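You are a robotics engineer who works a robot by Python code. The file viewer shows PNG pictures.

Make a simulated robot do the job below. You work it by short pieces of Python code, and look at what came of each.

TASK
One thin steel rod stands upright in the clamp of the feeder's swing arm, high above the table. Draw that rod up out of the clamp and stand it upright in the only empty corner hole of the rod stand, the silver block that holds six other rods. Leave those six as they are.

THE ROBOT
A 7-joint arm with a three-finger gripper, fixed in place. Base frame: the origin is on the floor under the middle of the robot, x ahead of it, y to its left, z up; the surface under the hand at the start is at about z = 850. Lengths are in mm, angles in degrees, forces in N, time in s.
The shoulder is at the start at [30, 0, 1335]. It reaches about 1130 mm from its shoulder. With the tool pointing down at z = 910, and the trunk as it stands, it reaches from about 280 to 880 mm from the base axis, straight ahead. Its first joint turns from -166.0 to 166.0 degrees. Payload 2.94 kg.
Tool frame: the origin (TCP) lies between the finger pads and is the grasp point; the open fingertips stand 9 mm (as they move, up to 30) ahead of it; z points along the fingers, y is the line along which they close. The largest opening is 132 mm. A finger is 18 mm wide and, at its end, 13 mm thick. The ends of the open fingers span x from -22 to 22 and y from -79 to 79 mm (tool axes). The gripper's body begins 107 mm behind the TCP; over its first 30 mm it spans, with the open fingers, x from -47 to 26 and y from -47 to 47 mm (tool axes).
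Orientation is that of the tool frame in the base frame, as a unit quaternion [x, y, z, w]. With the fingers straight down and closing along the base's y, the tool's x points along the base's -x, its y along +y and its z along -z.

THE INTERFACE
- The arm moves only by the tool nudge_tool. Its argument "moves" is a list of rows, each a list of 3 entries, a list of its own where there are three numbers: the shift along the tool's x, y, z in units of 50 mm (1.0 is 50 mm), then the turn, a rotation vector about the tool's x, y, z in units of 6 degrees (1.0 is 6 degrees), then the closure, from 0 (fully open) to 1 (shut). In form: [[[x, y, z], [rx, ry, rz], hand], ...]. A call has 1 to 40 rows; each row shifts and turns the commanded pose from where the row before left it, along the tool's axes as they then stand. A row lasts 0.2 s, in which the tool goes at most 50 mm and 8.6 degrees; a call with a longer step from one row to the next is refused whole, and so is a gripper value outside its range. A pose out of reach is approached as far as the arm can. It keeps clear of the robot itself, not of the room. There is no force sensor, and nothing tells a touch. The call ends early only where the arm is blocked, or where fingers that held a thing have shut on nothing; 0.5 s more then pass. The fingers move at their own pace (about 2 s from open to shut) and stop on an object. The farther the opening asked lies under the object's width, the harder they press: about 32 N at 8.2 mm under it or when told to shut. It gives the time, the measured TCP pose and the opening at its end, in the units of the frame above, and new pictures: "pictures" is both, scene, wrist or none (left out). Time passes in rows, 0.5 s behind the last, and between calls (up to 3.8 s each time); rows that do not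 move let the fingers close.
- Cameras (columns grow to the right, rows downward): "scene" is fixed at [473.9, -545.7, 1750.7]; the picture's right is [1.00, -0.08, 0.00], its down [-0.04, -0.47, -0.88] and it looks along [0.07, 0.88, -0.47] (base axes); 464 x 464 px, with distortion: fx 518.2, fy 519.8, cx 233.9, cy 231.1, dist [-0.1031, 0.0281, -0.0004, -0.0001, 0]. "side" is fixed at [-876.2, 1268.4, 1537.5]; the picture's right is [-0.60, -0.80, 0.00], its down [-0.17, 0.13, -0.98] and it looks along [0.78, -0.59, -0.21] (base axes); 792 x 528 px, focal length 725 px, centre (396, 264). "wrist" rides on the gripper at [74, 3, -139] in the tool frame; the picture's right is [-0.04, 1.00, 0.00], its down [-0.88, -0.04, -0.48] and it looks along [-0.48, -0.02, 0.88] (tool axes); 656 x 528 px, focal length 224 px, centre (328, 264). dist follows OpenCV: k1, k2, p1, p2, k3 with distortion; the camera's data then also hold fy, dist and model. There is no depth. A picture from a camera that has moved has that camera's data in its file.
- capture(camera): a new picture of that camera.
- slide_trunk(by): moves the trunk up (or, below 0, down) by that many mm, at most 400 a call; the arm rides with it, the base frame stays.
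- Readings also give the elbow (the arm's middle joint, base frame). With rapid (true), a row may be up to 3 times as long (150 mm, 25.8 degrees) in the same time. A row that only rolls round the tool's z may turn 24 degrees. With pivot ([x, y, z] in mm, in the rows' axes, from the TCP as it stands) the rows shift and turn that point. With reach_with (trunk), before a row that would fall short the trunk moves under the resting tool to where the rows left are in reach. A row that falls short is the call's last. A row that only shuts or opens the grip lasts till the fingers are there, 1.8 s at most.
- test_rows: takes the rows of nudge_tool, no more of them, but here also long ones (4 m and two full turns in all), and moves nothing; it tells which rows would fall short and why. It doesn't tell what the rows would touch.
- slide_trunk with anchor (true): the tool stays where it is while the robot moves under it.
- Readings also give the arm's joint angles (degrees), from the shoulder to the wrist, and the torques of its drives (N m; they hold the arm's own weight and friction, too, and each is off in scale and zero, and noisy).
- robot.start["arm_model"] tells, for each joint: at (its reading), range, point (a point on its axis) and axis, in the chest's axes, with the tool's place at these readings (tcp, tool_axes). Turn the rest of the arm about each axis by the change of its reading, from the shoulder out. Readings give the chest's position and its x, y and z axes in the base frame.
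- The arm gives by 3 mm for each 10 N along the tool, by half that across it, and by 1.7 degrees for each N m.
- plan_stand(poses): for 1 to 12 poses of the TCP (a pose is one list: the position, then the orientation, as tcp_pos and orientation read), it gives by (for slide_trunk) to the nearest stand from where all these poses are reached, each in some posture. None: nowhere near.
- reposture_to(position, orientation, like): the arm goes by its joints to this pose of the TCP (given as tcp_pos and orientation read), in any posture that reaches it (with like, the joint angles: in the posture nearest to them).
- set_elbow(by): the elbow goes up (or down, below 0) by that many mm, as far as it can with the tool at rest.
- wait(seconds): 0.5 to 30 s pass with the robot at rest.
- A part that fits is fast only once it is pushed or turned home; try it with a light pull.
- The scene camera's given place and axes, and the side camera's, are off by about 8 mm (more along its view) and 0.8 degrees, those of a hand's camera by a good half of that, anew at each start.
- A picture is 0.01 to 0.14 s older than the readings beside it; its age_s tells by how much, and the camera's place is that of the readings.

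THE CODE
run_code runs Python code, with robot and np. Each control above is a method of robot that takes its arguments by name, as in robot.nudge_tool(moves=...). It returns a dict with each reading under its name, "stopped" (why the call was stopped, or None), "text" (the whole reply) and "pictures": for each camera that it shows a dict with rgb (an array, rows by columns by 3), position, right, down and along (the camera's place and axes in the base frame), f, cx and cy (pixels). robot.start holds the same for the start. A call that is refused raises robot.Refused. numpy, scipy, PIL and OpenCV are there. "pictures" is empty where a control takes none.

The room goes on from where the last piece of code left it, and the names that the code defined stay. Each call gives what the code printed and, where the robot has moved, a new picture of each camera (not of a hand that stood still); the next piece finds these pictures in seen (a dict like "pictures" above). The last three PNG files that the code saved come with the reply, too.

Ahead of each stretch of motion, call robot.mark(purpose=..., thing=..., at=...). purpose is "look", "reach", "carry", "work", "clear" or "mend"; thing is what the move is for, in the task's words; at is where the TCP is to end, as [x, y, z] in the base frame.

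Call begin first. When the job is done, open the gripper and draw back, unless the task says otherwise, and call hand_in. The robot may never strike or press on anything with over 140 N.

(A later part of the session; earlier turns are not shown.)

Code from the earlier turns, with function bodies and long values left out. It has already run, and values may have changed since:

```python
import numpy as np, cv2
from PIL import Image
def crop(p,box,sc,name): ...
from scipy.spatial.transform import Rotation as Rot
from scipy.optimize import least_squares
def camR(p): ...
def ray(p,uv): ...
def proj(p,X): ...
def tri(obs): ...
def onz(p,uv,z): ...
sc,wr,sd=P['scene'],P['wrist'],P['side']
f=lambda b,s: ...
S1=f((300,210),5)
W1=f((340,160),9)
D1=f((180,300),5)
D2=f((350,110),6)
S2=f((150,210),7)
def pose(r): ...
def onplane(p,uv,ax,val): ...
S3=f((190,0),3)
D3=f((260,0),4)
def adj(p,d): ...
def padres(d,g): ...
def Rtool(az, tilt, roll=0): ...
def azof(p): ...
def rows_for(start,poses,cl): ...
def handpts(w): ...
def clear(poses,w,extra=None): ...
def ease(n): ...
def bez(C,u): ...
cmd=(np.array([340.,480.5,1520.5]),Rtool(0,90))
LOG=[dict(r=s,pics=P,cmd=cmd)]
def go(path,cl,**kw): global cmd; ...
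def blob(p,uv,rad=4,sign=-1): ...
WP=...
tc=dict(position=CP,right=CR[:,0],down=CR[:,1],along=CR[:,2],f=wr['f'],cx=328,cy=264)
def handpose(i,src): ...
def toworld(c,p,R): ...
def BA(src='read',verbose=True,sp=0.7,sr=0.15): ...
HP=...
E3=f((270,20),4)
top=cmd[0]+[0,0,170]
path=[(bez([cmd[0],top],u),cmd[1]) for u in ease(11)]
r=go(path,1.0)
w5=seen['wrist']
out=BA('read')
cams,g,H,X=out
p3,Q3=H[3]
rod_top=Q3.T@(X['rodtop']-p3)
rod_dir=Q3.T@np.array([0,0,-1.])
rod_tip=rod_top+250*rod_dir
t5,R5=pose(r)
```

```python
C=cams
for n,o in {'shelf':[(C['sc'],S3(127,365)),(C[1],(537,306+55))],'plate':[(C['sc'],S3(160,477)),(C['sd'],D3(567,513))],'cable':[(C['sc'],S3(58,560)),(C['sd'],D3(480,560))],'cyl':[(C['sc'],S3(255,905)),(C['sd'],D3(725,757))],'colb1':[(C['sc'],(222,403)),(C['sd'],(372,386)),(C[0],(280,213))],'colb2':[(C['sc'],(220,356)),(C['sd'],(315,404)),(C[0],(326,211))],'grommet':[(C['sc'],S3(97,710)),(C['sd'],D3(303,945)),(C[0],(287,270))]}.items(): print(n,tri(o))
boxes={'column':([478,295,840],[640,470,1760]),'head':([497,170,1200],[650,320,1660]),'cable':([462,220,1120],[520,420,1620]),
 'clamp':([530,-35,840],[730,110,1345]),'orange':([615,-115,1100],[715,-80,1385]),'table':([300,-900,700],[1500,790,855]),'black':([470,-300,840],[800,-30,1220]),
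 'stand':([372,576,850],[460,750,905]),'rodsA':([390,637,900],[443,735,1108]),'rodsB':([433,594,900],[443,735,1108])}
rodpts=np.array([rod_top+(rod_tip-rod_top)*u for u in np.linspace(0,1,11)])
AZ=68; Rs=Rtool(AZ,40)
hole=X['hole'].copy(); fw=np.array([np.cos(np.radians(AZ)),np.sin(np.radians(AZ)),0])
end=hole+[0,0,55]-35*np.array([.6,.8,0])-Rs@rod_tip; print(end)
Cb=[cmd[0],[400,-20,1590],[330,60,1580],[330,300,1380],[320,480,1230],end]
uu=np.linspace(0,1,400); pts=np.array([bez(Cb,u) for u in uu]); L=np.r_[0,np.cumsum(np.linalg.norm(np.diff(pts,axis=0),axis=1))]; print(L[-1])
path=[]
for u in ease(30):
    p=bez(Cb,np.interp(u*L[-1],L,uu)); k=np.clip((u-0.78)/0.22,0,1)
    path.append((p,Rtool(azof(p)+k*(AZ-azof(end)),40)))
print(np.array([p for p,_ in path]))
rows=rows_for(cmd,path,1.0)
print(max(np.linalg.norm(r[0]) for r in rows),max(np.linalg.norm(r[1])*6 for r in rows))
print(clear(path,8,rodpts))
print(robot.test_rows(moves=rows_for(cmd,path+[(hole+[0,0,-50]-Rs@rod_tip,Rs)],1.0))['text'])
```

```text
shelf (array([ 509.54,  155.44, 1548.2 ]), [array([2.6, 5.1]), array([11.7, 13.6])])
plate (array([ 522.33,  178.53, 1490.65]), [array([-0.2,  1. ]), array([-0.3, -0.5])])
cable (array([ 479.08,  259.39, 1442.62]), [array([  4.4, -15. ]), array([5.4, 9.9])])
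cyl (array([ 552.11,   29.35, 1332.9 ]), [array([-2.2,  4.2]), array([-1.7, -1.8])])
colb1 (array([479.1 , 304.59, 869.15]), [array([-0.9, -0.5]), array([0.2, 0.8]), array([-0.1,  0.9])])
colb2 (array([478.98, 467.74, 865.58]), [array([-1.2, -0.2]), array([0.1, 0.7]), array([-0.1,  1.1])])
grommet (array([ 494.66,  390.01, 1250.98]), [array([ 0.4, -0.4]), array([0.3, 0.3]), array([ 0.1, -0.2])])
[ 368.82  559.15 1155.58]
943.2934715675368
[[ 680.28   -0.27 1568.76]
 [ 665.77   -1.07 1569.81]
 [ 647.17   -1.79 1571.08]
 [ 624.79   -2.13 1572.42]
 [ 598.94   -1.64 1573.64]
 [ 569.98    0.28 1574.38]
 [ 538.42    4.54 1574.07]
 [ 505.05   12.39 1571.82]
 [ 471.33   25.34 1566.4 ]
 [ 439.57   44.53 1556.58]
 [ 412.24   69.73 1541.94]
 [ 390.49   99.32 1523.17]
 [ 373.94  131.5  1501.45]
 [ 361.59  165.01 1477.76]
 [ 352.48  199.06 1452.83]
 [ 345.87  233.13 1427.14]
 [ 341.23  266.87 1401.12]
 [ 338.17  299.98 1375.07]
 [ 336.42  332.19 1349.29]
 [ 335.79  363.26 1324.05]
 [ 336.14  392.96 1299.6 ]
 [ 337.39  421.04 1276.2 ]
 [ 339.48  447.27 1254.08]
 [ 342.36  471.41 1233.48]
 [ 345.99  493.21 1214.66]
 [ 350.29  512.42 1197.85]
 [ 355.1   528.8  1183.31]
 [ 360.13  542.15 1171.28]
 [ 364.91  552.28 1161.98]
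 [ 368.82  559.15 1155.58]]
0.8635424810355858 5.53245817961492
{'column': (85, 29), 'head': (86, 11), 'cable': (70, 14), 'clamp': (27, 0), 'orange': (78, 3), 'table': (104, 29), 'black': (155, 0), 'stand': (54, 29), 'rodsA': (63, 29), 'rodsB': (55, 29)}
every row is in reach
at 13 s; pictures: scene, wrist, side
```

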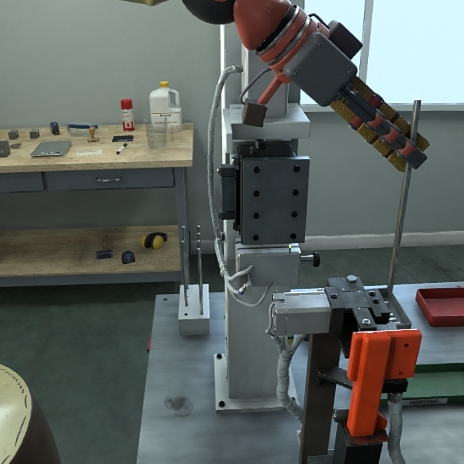

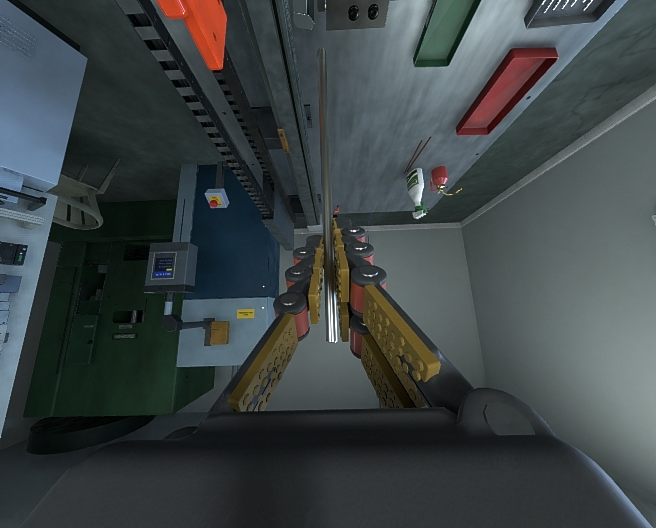

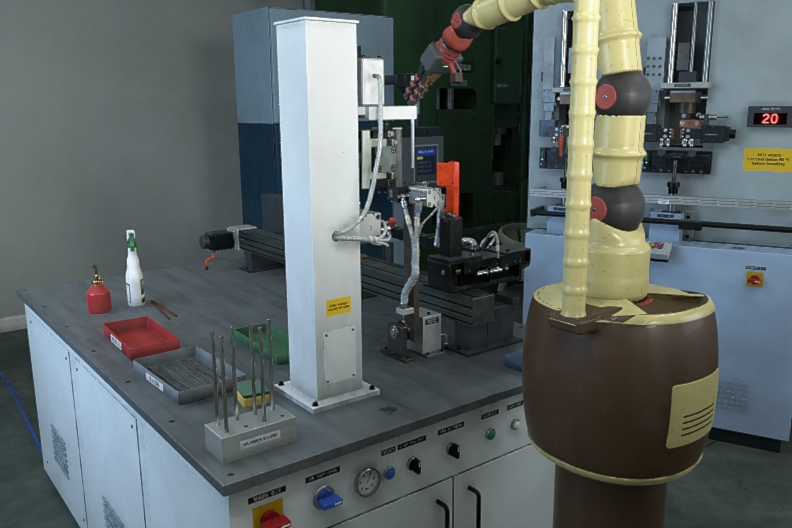

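```python
robot.mark(purpose='carry',thing='steel rod, to the empty corner hole of the rod stand',at=end.tolist())
r=go(path,1.0)
```

```text
clock: 20.1
tcp_pos: [366.7, 559.2, 1159.0]
orientation: [-0.507, 0.751, 0.238, 0.349]
width: 7.8
joint angles: [-54.7, 11.5, 32.0, 110.7, -24.5, -25.7, 13.7]
joint torques: [2.6, -21.52, -19.74, -8.1, 0.0, -1.88, -0.29]
elbow: [160.8, 185.3, 1686.7]
joints allow a turn about the tool's z of: [160.0, -250.0]
trunk travel left (down, up): [-398.0, 142.0]
chest position: [4.0, 5.3, 1334.0]
chest axes: [[1.0, 0.0, -0.0028], [0.0, 1.0, -0.0043], [0.0028, 0.0043, 1.0]]
cmd [ 368.82  559.15 1155.58] err [-2.12  0.05  3.42] [0.07 0.19 0.14]
at 20 s; pictures: scene, wrist, side
```

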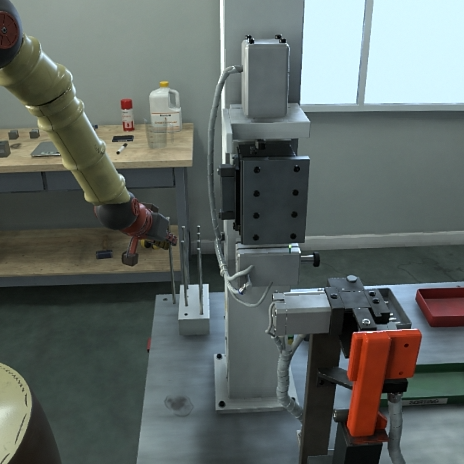

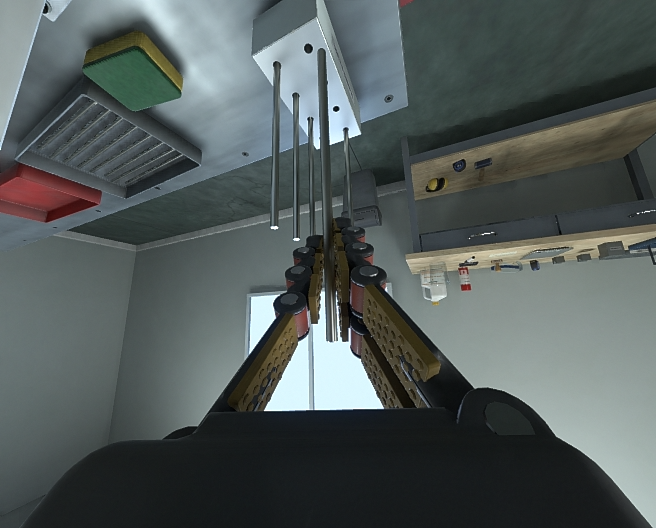

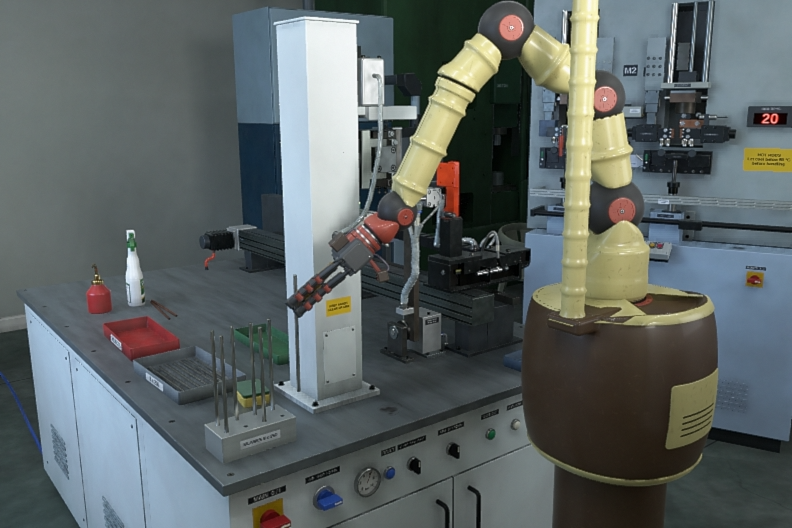

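```python
def avgpics(n=4):
    o={}
    for c in('scene','wrist','side'):
        ps=[robot.capture(camera=c)['pictures'][c] for _ in range(n)]
        q=dict(ps[-1]); q['rgb']=np.mean([p['rgb'] for p in ps]+[seen[c]['rgb']],0).round().astype(np.uint8); o[c]=q
    return o
LOG[-1]['pics']=dict(seen); V=LOG[-1]['pics']; w6=V['wrist']
print(handpose(6,'cam')[0])
crop(w6,(245,0,375,145),8,'a.png'); crop(V['scene'],(150,215,220,345),9,'b.png'); crop(V['side'],(200,265,320,470),6,'c.png')
t6,R6=pose(r)
for k in('sc','sd'): print(k,proj(cams[k],t6+R6@rod_tip),proj(cams[k],t6+R6@rod_top))
print(proj(toworld(cams['w'],t6,R6),hole),blob(w6,(308.5,48.5),7))
```

```text
[ 365.77  560.12 1157.79]
sc [175.4  302.98] [168.51 217.07]
sd [298.58 390.21] [294.96 273.85]
[312.13  48.7 ] (np.float64(308.47905204274457), np.float64(48.500303108851604))
at 20 s; pictures: a.png, b.png, c.png
```

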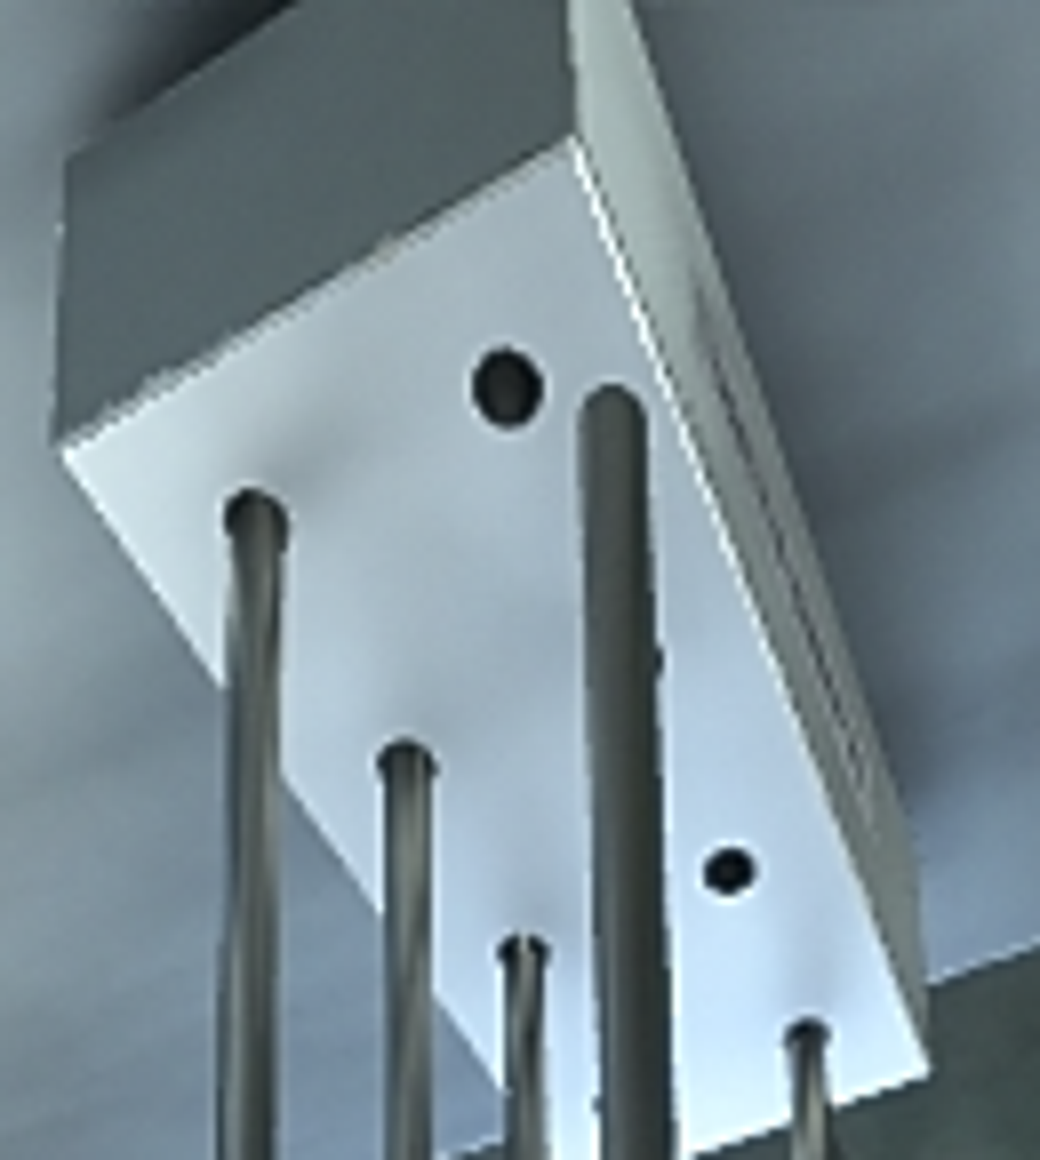

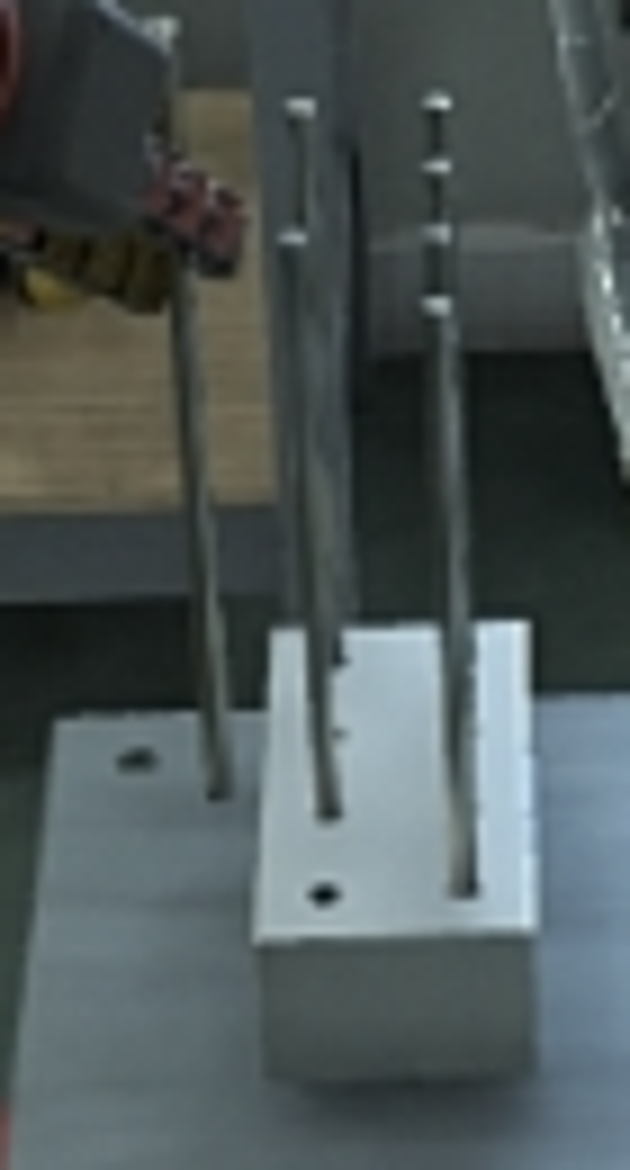

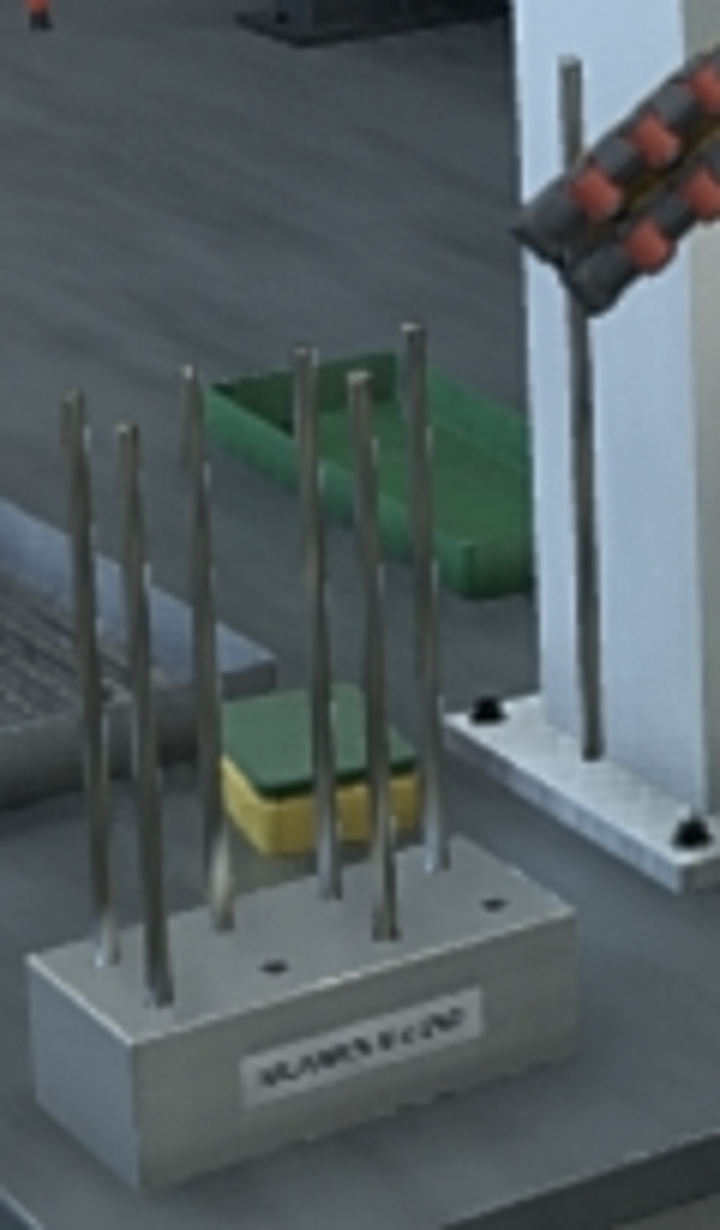

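```python
E6=f((245,0),8);F6=f((150,215),9);G6=f((200,265),6);F5=f((360,85),5);G5=f((385,60),8)
WP['hole'].update({6:blob(w6,(308.5,48.5),7),'sc':blob(sc,S2(252,731),3),'sd':blob(sd,D1(512,579),3),0:blob(wr,W1(230,250),3)})
WP['hn3'].update({6:blob(w6,E6(729,871),5),'sd':blob(sd,D1(329,631),3.5),0:blob(wr,W1(466,240),3)})
WP['hfr'][6]=E6(256,524); WP['cnr'][6]=E6(573,137); WP['cnl'][6]=E6(929,1072); WP['screw'][6]=blob(w6,(389,98.5),6)
WP['hnl']={6:E6(807,1038),'sd':G6(160,1000),0:W1(585,236)}
WP['hf2']={6:E6(408,767),'sd':G6(329,893),0:W1(338,365)}
WP['tfr'][6]=blob(w6,(274.5,227.5),4,1)
RP={'top':[(3,'w',E3(249,1289)),(5,'sc',F5(289,73)),(5,'sd',G5(219,124)),(6,'sc',F6(161,27)),(6,'sd',G6(570,60)),(3,'sc',S1(485,133)),(3,'sd',D2(376,175))],
    'tip':[(6,'w',E6(612,423)),(5,'sc',F5(148,1034)),(5,'sd',G5(220,864)),(6,'sc',F6(219,791)),(6,'sd',G6(592,757))]}
def BA(src='read',verbose=True,sp=0.9,sr=0.15):
    views=sorted({k for o in WP.values() for k in o if isinstance(k,int)}|{h[0] for h in HP}|{o[0] for v in RP.values() for o in v}); names=list(WP)
    nv=len(views)
    def unpack(x):
        cams={'sc':adj(sc,x[0:6]),'sd':adj(sd,x[6:12]),'w':adj(tc,x[12:18])}; g=x[18:29]; H={}
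        for n,i in enumerate(views):
            d=x[29+6*n:35+6*n]; p,R=handpose(i,src); H[i]=(p+d[:3],Rot.from_rotvec(d[3:],degrees=True).as_matrix()@R); cams[i]=toworld(cams['w'],*H[i])
        return cams,g,H,x[29+6*nv:].reshape(-1,3)
    g0=np.array([8.3,12.8,8.5,-18,-25,-44.5,-51,-71,0.5,20.5,20.])
    def res(x):
        cams,g,H,X=unpack(x); o=[]
        for n,Xn in zip(names,X):
            for k,uv in WP[n].items(): o.append((proj(cams[k],Xn)-uv)/(0.2 if n in('hole','hn3') else 0.5))
        for n,Xn in zip(RP,X[len(names):]):
            for i,c,uv in RP[n]: o.append((proj(cams[c],Xn if c=='w' else H[i][0]+H[i][1]@Xn)-uv)/(0.25 if i>=6 else 0.6))
        for i,c,uv,sy,k,e,j in HP:
            w=LOG[i]['r']['width']; q=np.array([k*g[1]+e*g[0],sy*(w/2+g[8]),g[2+j]+(0 if w>120 else g[9] if w>30 else g[10])])
            if c!='w': q=H[i][0]+H[i][1]@q
            o.append((proj(cams[c],q)-uv)/1.0)
        o+= [x[0:18]/np.array([6,6,10,.6,.6,.6]*2+[3.5,3.5,6,.4,.4,.4]),(g-g0)/np.array([1,1,.7,3,3,3,3,3,1,1.5,1.5]),x[29:29+6*nv]/np.array([sp,sp,sp,sr,sr,sr]*nv)]
        return np.concatenate(o)
    x=np.r_[np.zeros(18),g0,np.zeros(6*nv)]; cams=unpack(np.r_[x,np.zeros(3)])[0]
    x=np.r_[x,np.concatenate([tri([(cams[k],uv) for k,uv in WP[n].items()])[0] for n in names]),rod_top,rod_tip]
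    q=least_squares(res,x,loss='soft_l1',f_scale=2); cams,g,H,X=unpack(q.x); X=dict(zip(names+list(RP),X))
    if verbose:
        print(src,'cost',q.cost,len(q.fun)-len(q.x)); print(q.x[:18].reshape(3,6),'\n',q.x[29:29+6*nv].reshape(-1,6),'wcam',cams['w']['position'])
        for n in ['hole','hfr','hn3','hnl','tfr','screw','top','tip']: print(n,X[n])
        p,R=H[views[-1]]; print('tip-hole',p+R@X['tip']-X['hole'],'top-tip',R@(X['top']-X['tip']))
    return cams,g,H,X
out2=BA('cam'); out=BA('read'); cams,g,H,X=out
```

```text
cam cost 72.68982728194244 234
[[ -7.96  -0.61  -3.37   0.28  -1.05  -0.16]
 [  0.6   -2.59 -10.18  -0.05   0.5    0.45]
 [ -0.77   1.68   6.57   0.4    0.17  -0.34]] 
 [[ 0.09 -0.15 -0.02 -0.04 -0.18 -0.02]
 [ 0.12  0.02  1.19 -0.05 -0.11  0.01]
 [ 0.15  0.08  0.49 -0.03  0.03 -0.01]
 [ 0.05  0.47 -0.27  0.04 -0.   -0.04]
 [ 0.23 -0.32 -0.95 -0.04  0.03 -0.  ]
 [-0.45 -0.11 -0.44  0.16  0.07 -0.06]] wcam [  69.43    2.03 -134.02]
hole [396.6  597.38 904.  ]
hfr [438.57 597.25 904.03]
hn3 [396.23 681.19 904.29]
hnl [395.98 723.1  904.64]
tfr [ 438.6   597.66 1106.66]
screw [327.43 750.09 849.32]
top [-47.2    0.24 -25.99]
tip [142.67  -1.18 135.19]
tip-hole [-26.64 -26.59  57.14] top-tip [ -0.73  -1.06 249.06]
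read cost 72.38936387142058 234
[[-4.67 -0.39 -3.7   0.32 -1.13 -0.15]
 [ 2.21 -4.21 -8.24 -0.07  0.42  0.48]
 [-0.88  1.79  6.62  0.42  0.21 -0.35]] 
 [[ 0.09 -0.03  0.17 -0.05 -0.14 -0.01]
 [-0.01 -0.14  1.05 -0.04 -0.13  0.02]
 [-0.28  0.02  0.64 -0.07  0.03  0.  ]
 [ 0.05  0.83 -0.35  0.07  0.   -0.06]
 [ 0.49 -0.52 -0.98 -0.05  0.01 -0.  ]
 [-0.16 -0.09 -0.63  0.12  0.07 -0.05]] wcam [  69.32    1.91 -134.03]
hole [397.79 596.98 905.13]
hfr [439.76 596.88 905.15]
hn3 [397.36 680.79 905.54]
hnl [397.07 722.69 905.95]
tfr [ 439.9   597.02 1107.72]
screw [328.48 749.7  850.7 ]
top [-47.37   0.21 -25.79]
tip [142.65  -1.21 135.21]
tip-hole [-26.59 -26.67  57.05] top-tip [ -0.62  -1.38 249.06]
at 20 s; pictures: none, as the robot has not moved
```

```python
rod_top,rod_tip=X['top'],X['tip']
tip0=cmd[0]+cmd[1]@rod_tip; tip1=tip0+[26.6,26.6,-51]; Ra=cmd[1]
rv=np.array([-0.27,0.15,0])
path=[]
for u in ease(7):
    R=Rot.from_rotvec(rv*u,degrees=True).as_matrix()@Ra
    path.append((bez([tip0,tip1+[0,0,25],tip1],u)-R@rod_tip,R))
robot.mark(purpose='carry',thing='steel rod, to the empty corner hole of the rod stand',at=path[-1][0].tolist())
r=go(path,1.0)
```

```text
clock: 22.9
tcp_pos: [392.8, 584.9, 1105.7]
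orientation: [-0.508, 0.752, 0.235, 0.347]
width: 7.8
joint angles: [-54.0, 19.8, 33.3, 103.3, -23.9, -27.2, 12.3]
joint torques: [1.93, -23.93, -21.1, -8.37, -0.12, -1.83, -0.23]
elbow: [194.4, 227.2, 1643.6]
joints allow a turn about the tool's z of: [160.0, -230.0]
trunk travel left (down, up): [-398.0, 142.0]
chest position: [4.3, 5.6, 1334.0]
chest axes: [[1.0, 0.0, -0.0031], [0.0, 1.0, -0.0046], [0.0031, 0.0046, 1.0]]
cmd [ 395.93  586.67 1104.64] err [-3.13 -1.77  1.06] [-0.11  0.06  0.1 ]
at 23 s; pictures: scene, wrist, side
```

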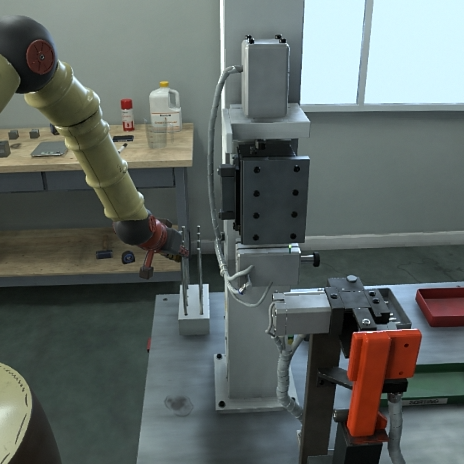

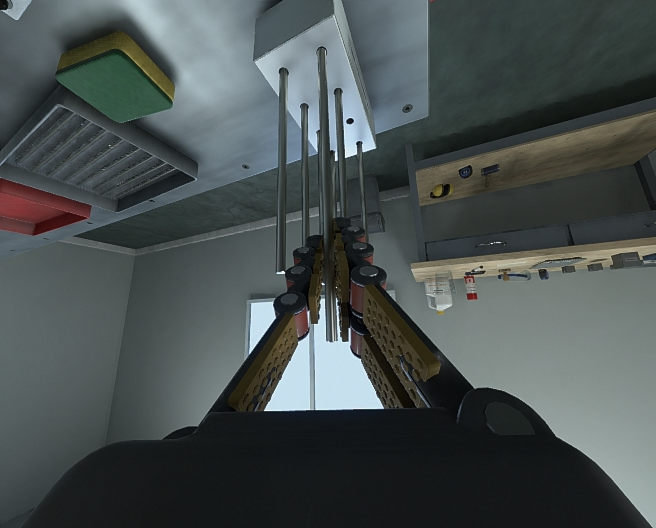

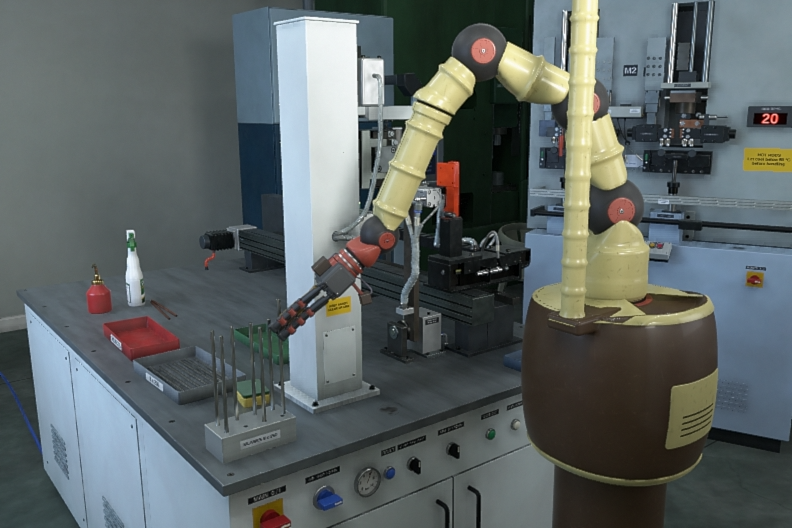

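```python
LOG[-1]['pics']=dict(seen); V=LOG[-1]['pics']; w7=V['wrist']
print(handpose(7,'cam')[0])
def side_by(ps,box,scl,name):
    Image.fromarray(np.hstack([np.array(Image.fromarray(p['rgb']).crop(box).resize(((box[2]-box[0])*scl,(box[3]-box[1])*scl),Image.BICUBIC)) for p in ps])).save(name)
side_by([w6,w7],(300,35,340,75),18,'a.png'); side_by([LOG[6]['pics']['scene'],V['scene']],(174,295,204,325),22,'b.png'); side_by([LOG[6]['pics']['side'],V['side']],(267,395,297,425),22,'c.png')
```

```text
[ 391.86  585.69 1105.99]
at 23 s; pictures: a.png, b.png, c.png
```

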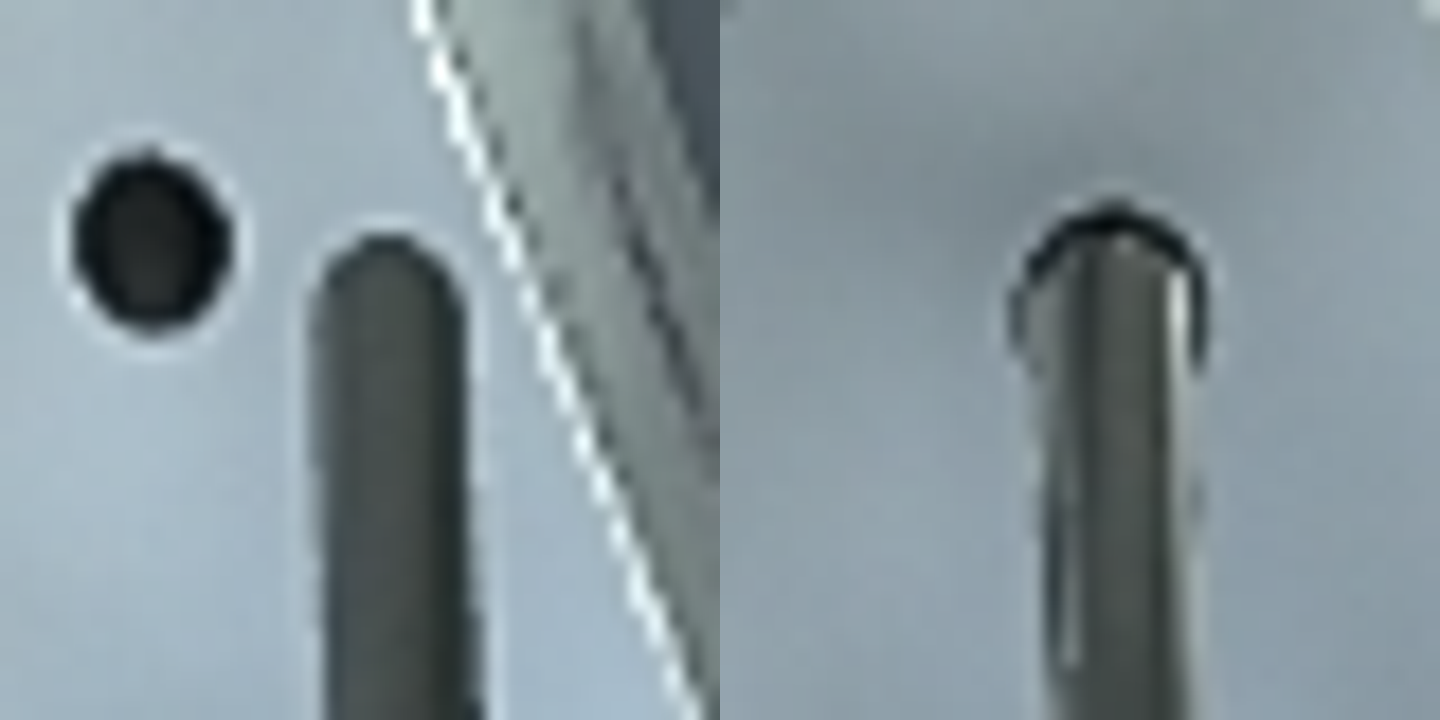

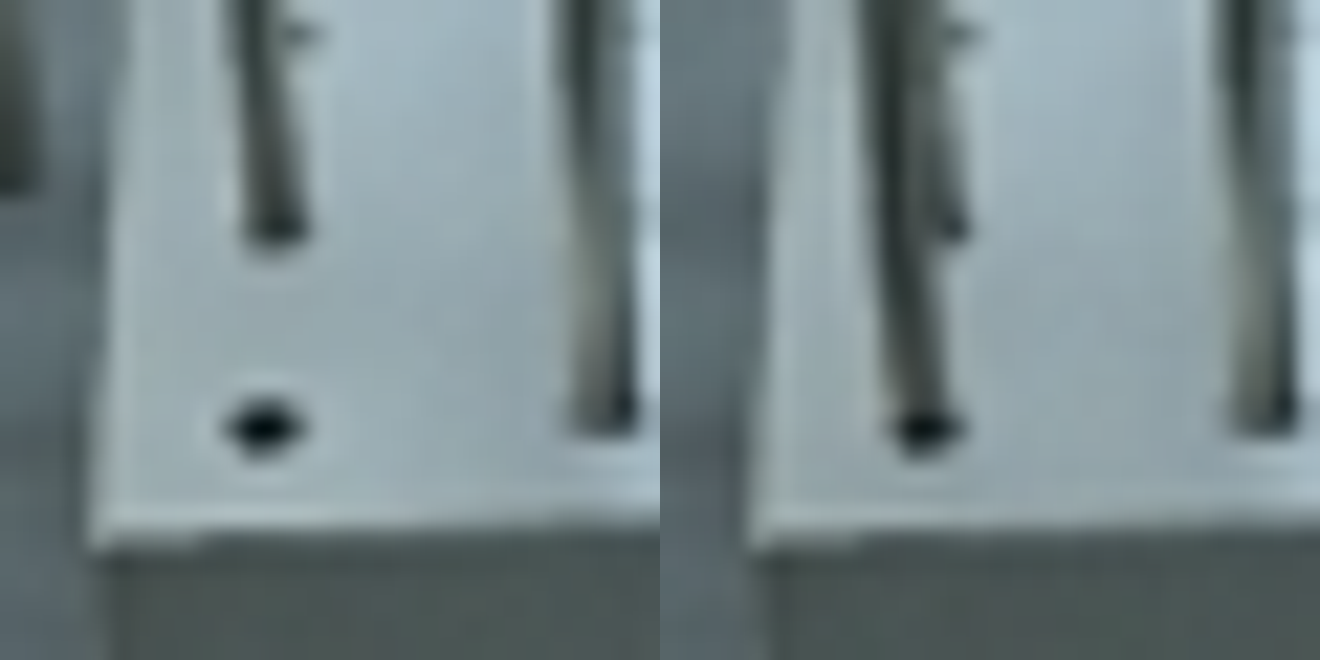

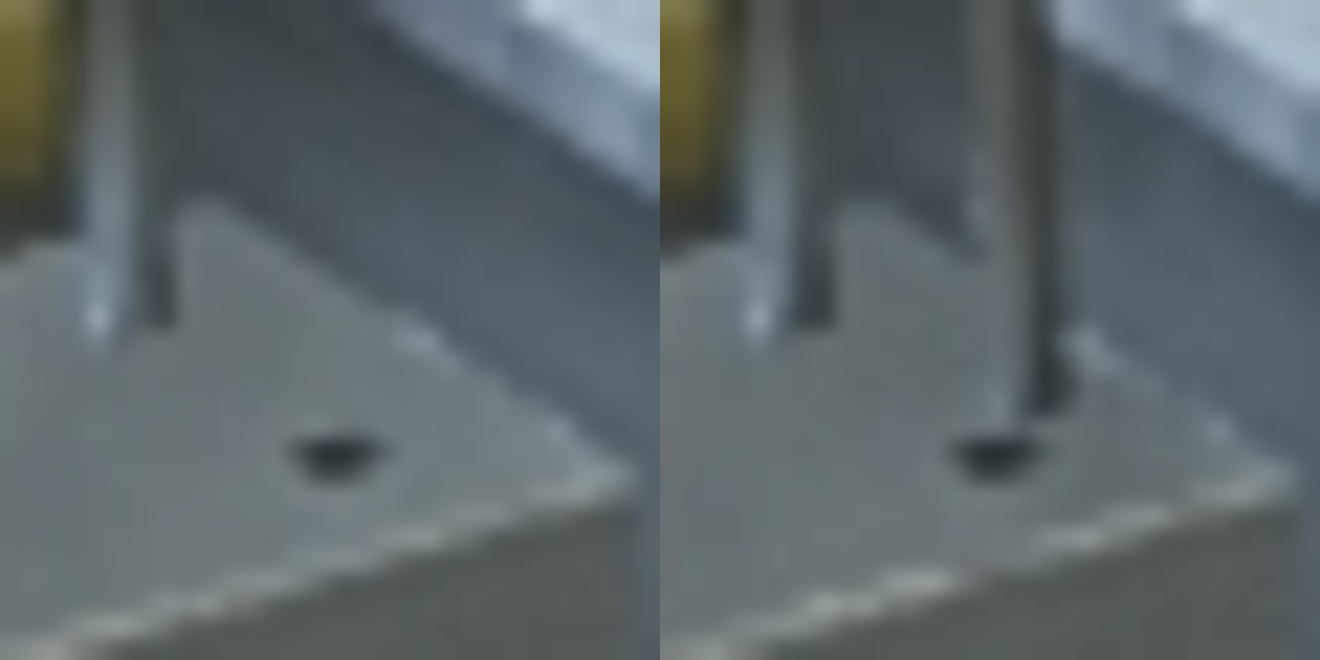

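```python
tg=cmd[0]+2.8*fw+[0,0,-1.8]
robot.mark(purpose='carry',thing='steel rod, to the empty corner hole of the rod stand',at=tg.tolist())
r=go([(bez([cmd[0],tg],u),cmd[1]) for u in (0.6,1)],1.0)
LOG[-1]['pics']=V={c:robot.capture(camera=c)['pictures'][c] for c in('scene','side','wrist')}
print(handpose(-1,'cam')[0])
def cmp3(V):
    side_by([w6,V['wrist']],(300,35,340,75),18,'a.png'); side_by([LOG[6]['pics']['scene'],V['scene']],(174,295,204,325),22,'b.png'); side_by([LOG[6]['pics']['side'],V['side']],(267,395,297,425),22,'c.png')
cmp3(V)
```

```text
clock: 23.7
tcp_pos: [395.2, 589.4, 1104.6]
orientation: [-0.508, 0.752, 0.235, 0.347]
width: 7.8
joint angles: [-54.0, 20.3, 33.2, 102.7, -23.9, -27.1, 12.3]
joint torques: [2.08, -24.1, -20.66, -7.61, -0.05, -1.79, -0.13]
elbow: [196.2, 226.0, 1642.8]
joints allow a turn about the tool's z of: [160.0, -230.0]
trunk travel left (down, up): [-398.0, 142.0]
chest position: [4.1, 7.3, 1334.7]
chest axes: [[1.0, 0.0, -0.0032], [0.0, 1.0, -0.0048], [0.0032, 0.0048, 1.0]]
cmd [ 396.98  589.27 1102.84] err [-1.78  0.13  1.76] [-0.11  0.06  0.1 ]
[ 393.66  587.83 1104.25]
at 24 s; pictures: scene, wrist, side, a.png, b.png, c.png
```

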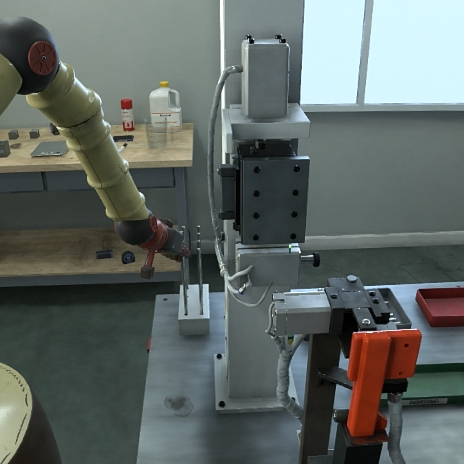

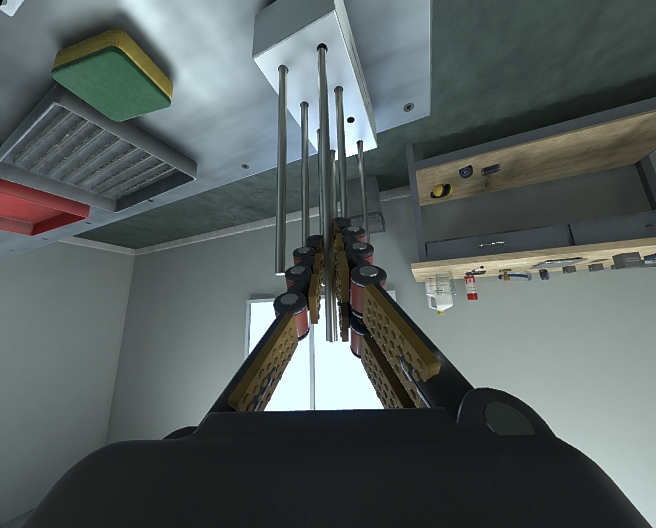

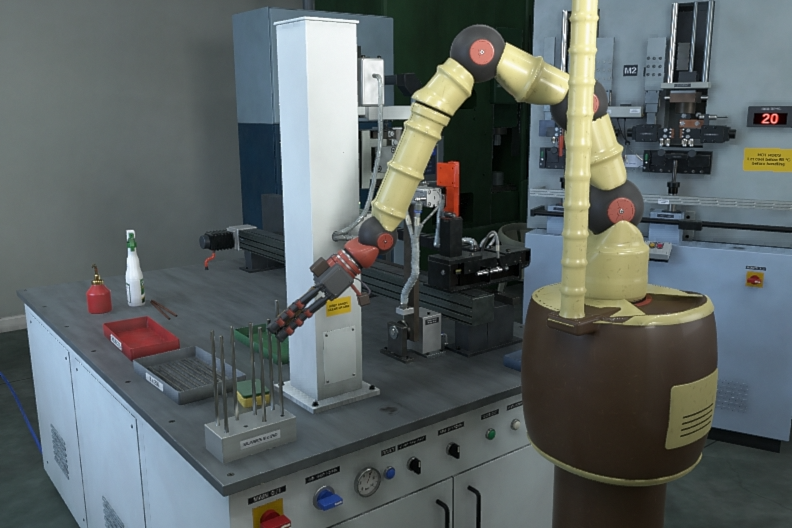

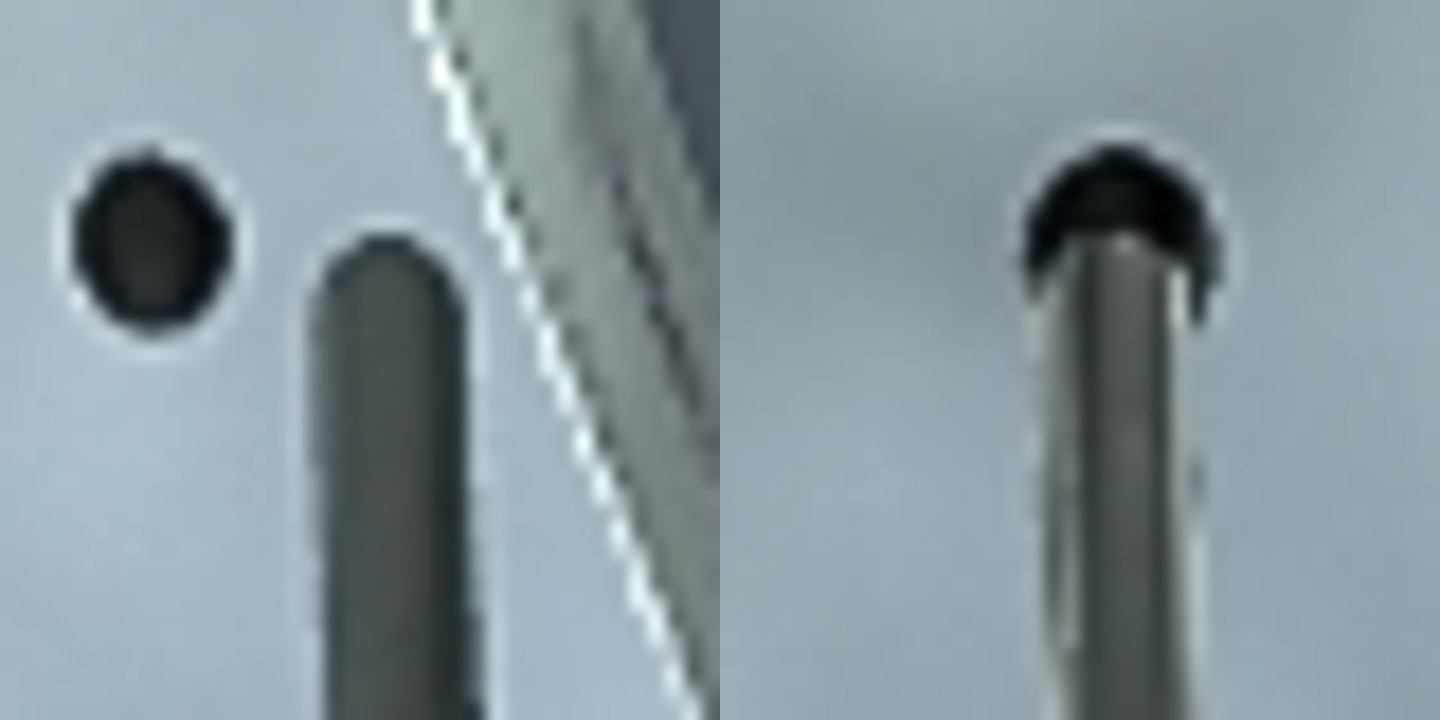

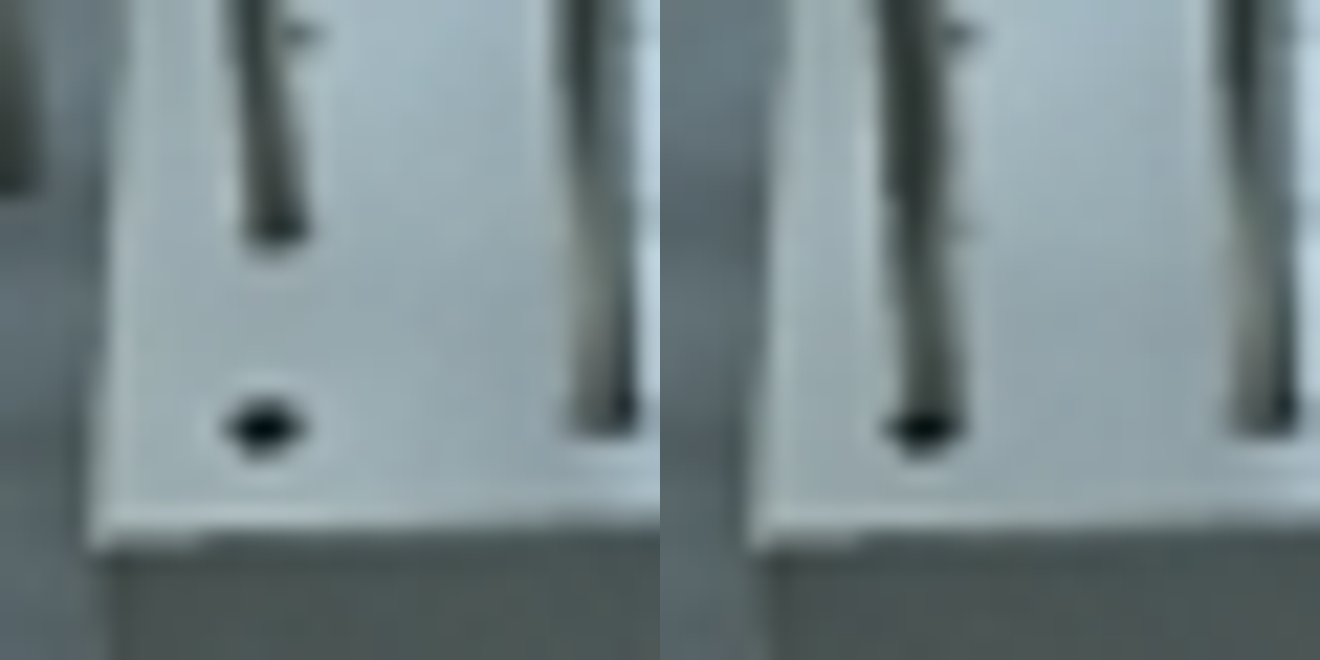

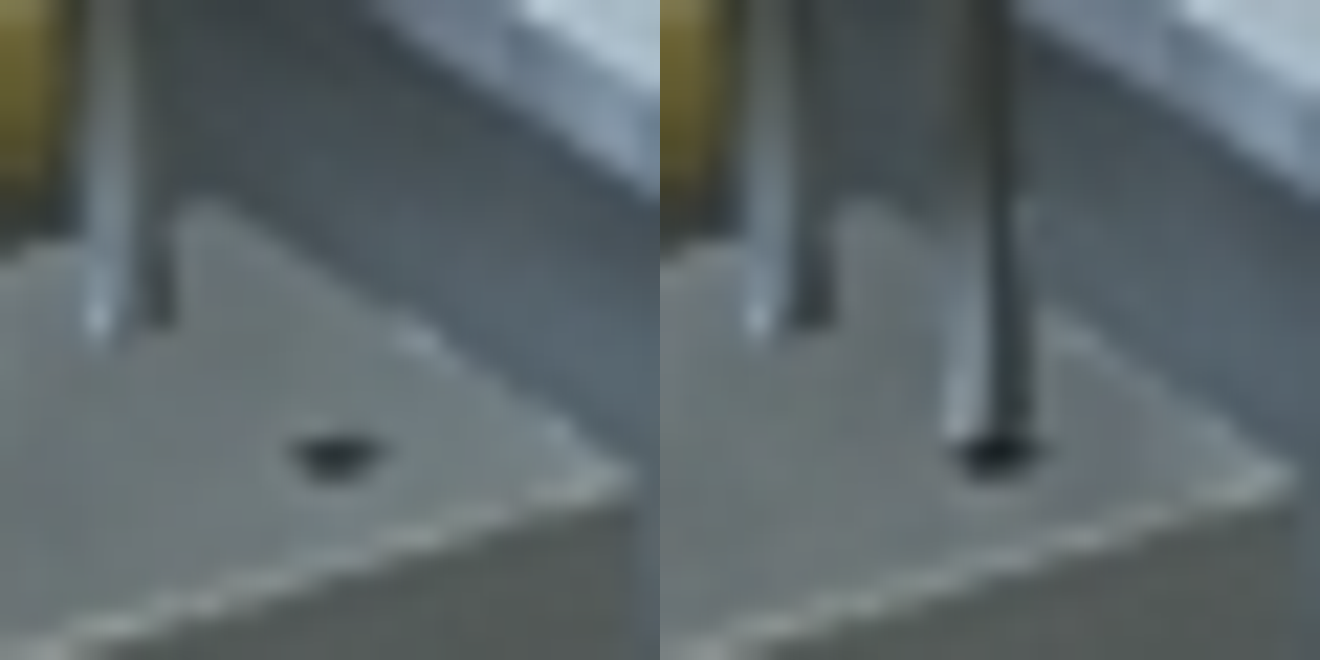

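```python
lf=np.array([-fw[1],fw[0],0])
b=cmd[0]-0.6*fw+0.7*lf
robot.mark(purpose='carry',thing='steel rod, into the empty corner hole of the rod stand',at=(b+[0,0,-50]).tolist())
r=go([(b+[0,0,-d],cmd[1]) for d in (0.5,1.5,3,4.5,6,8)],1.0)
LOG[-1]['pics']=V={c:robot.capture(camera=c)['pictures'][c] for c in('scene','side','wrist')}
print(handpose(-1,'cam')[0]); cmp3(V)
```

```text
clock: 25.3
tcp_pos: [395.6, 588.2, 1096.3]
orientation: [-0.508, 0.753, 0.235, 0.347]
width: 7.8
joint angles: [-54.1, 21.0, 33.7, 102.3, -23.2, -27.8, 11.6]
joint torques: [1.84, -23.81, -20.68, -7.28, -0.04, -1.95, -0.14]
elbow: [198.2, 231.3, 1639.1]
joints allow a turn about the tool's z of: [160.0, -230.0]
trunk travel left (down, up): [-398.0, 142.0]
chest position: [4.1, 7.2, 1334.7]
chest axes: [[1.0, 0.0, -0.0032], [0.0, 1.0, -0.0047], [0.0032, 0.0047, 1.0]]
cmd [ 396.11  588.97 1094.84] err [-0.51 -0.77  1.46] [-0.13  0.1   0.05]
[ 392.77  588.41 1096.62]
at 25 s; pictures: scene, wrist, side, a.png, b.png, c.png
```

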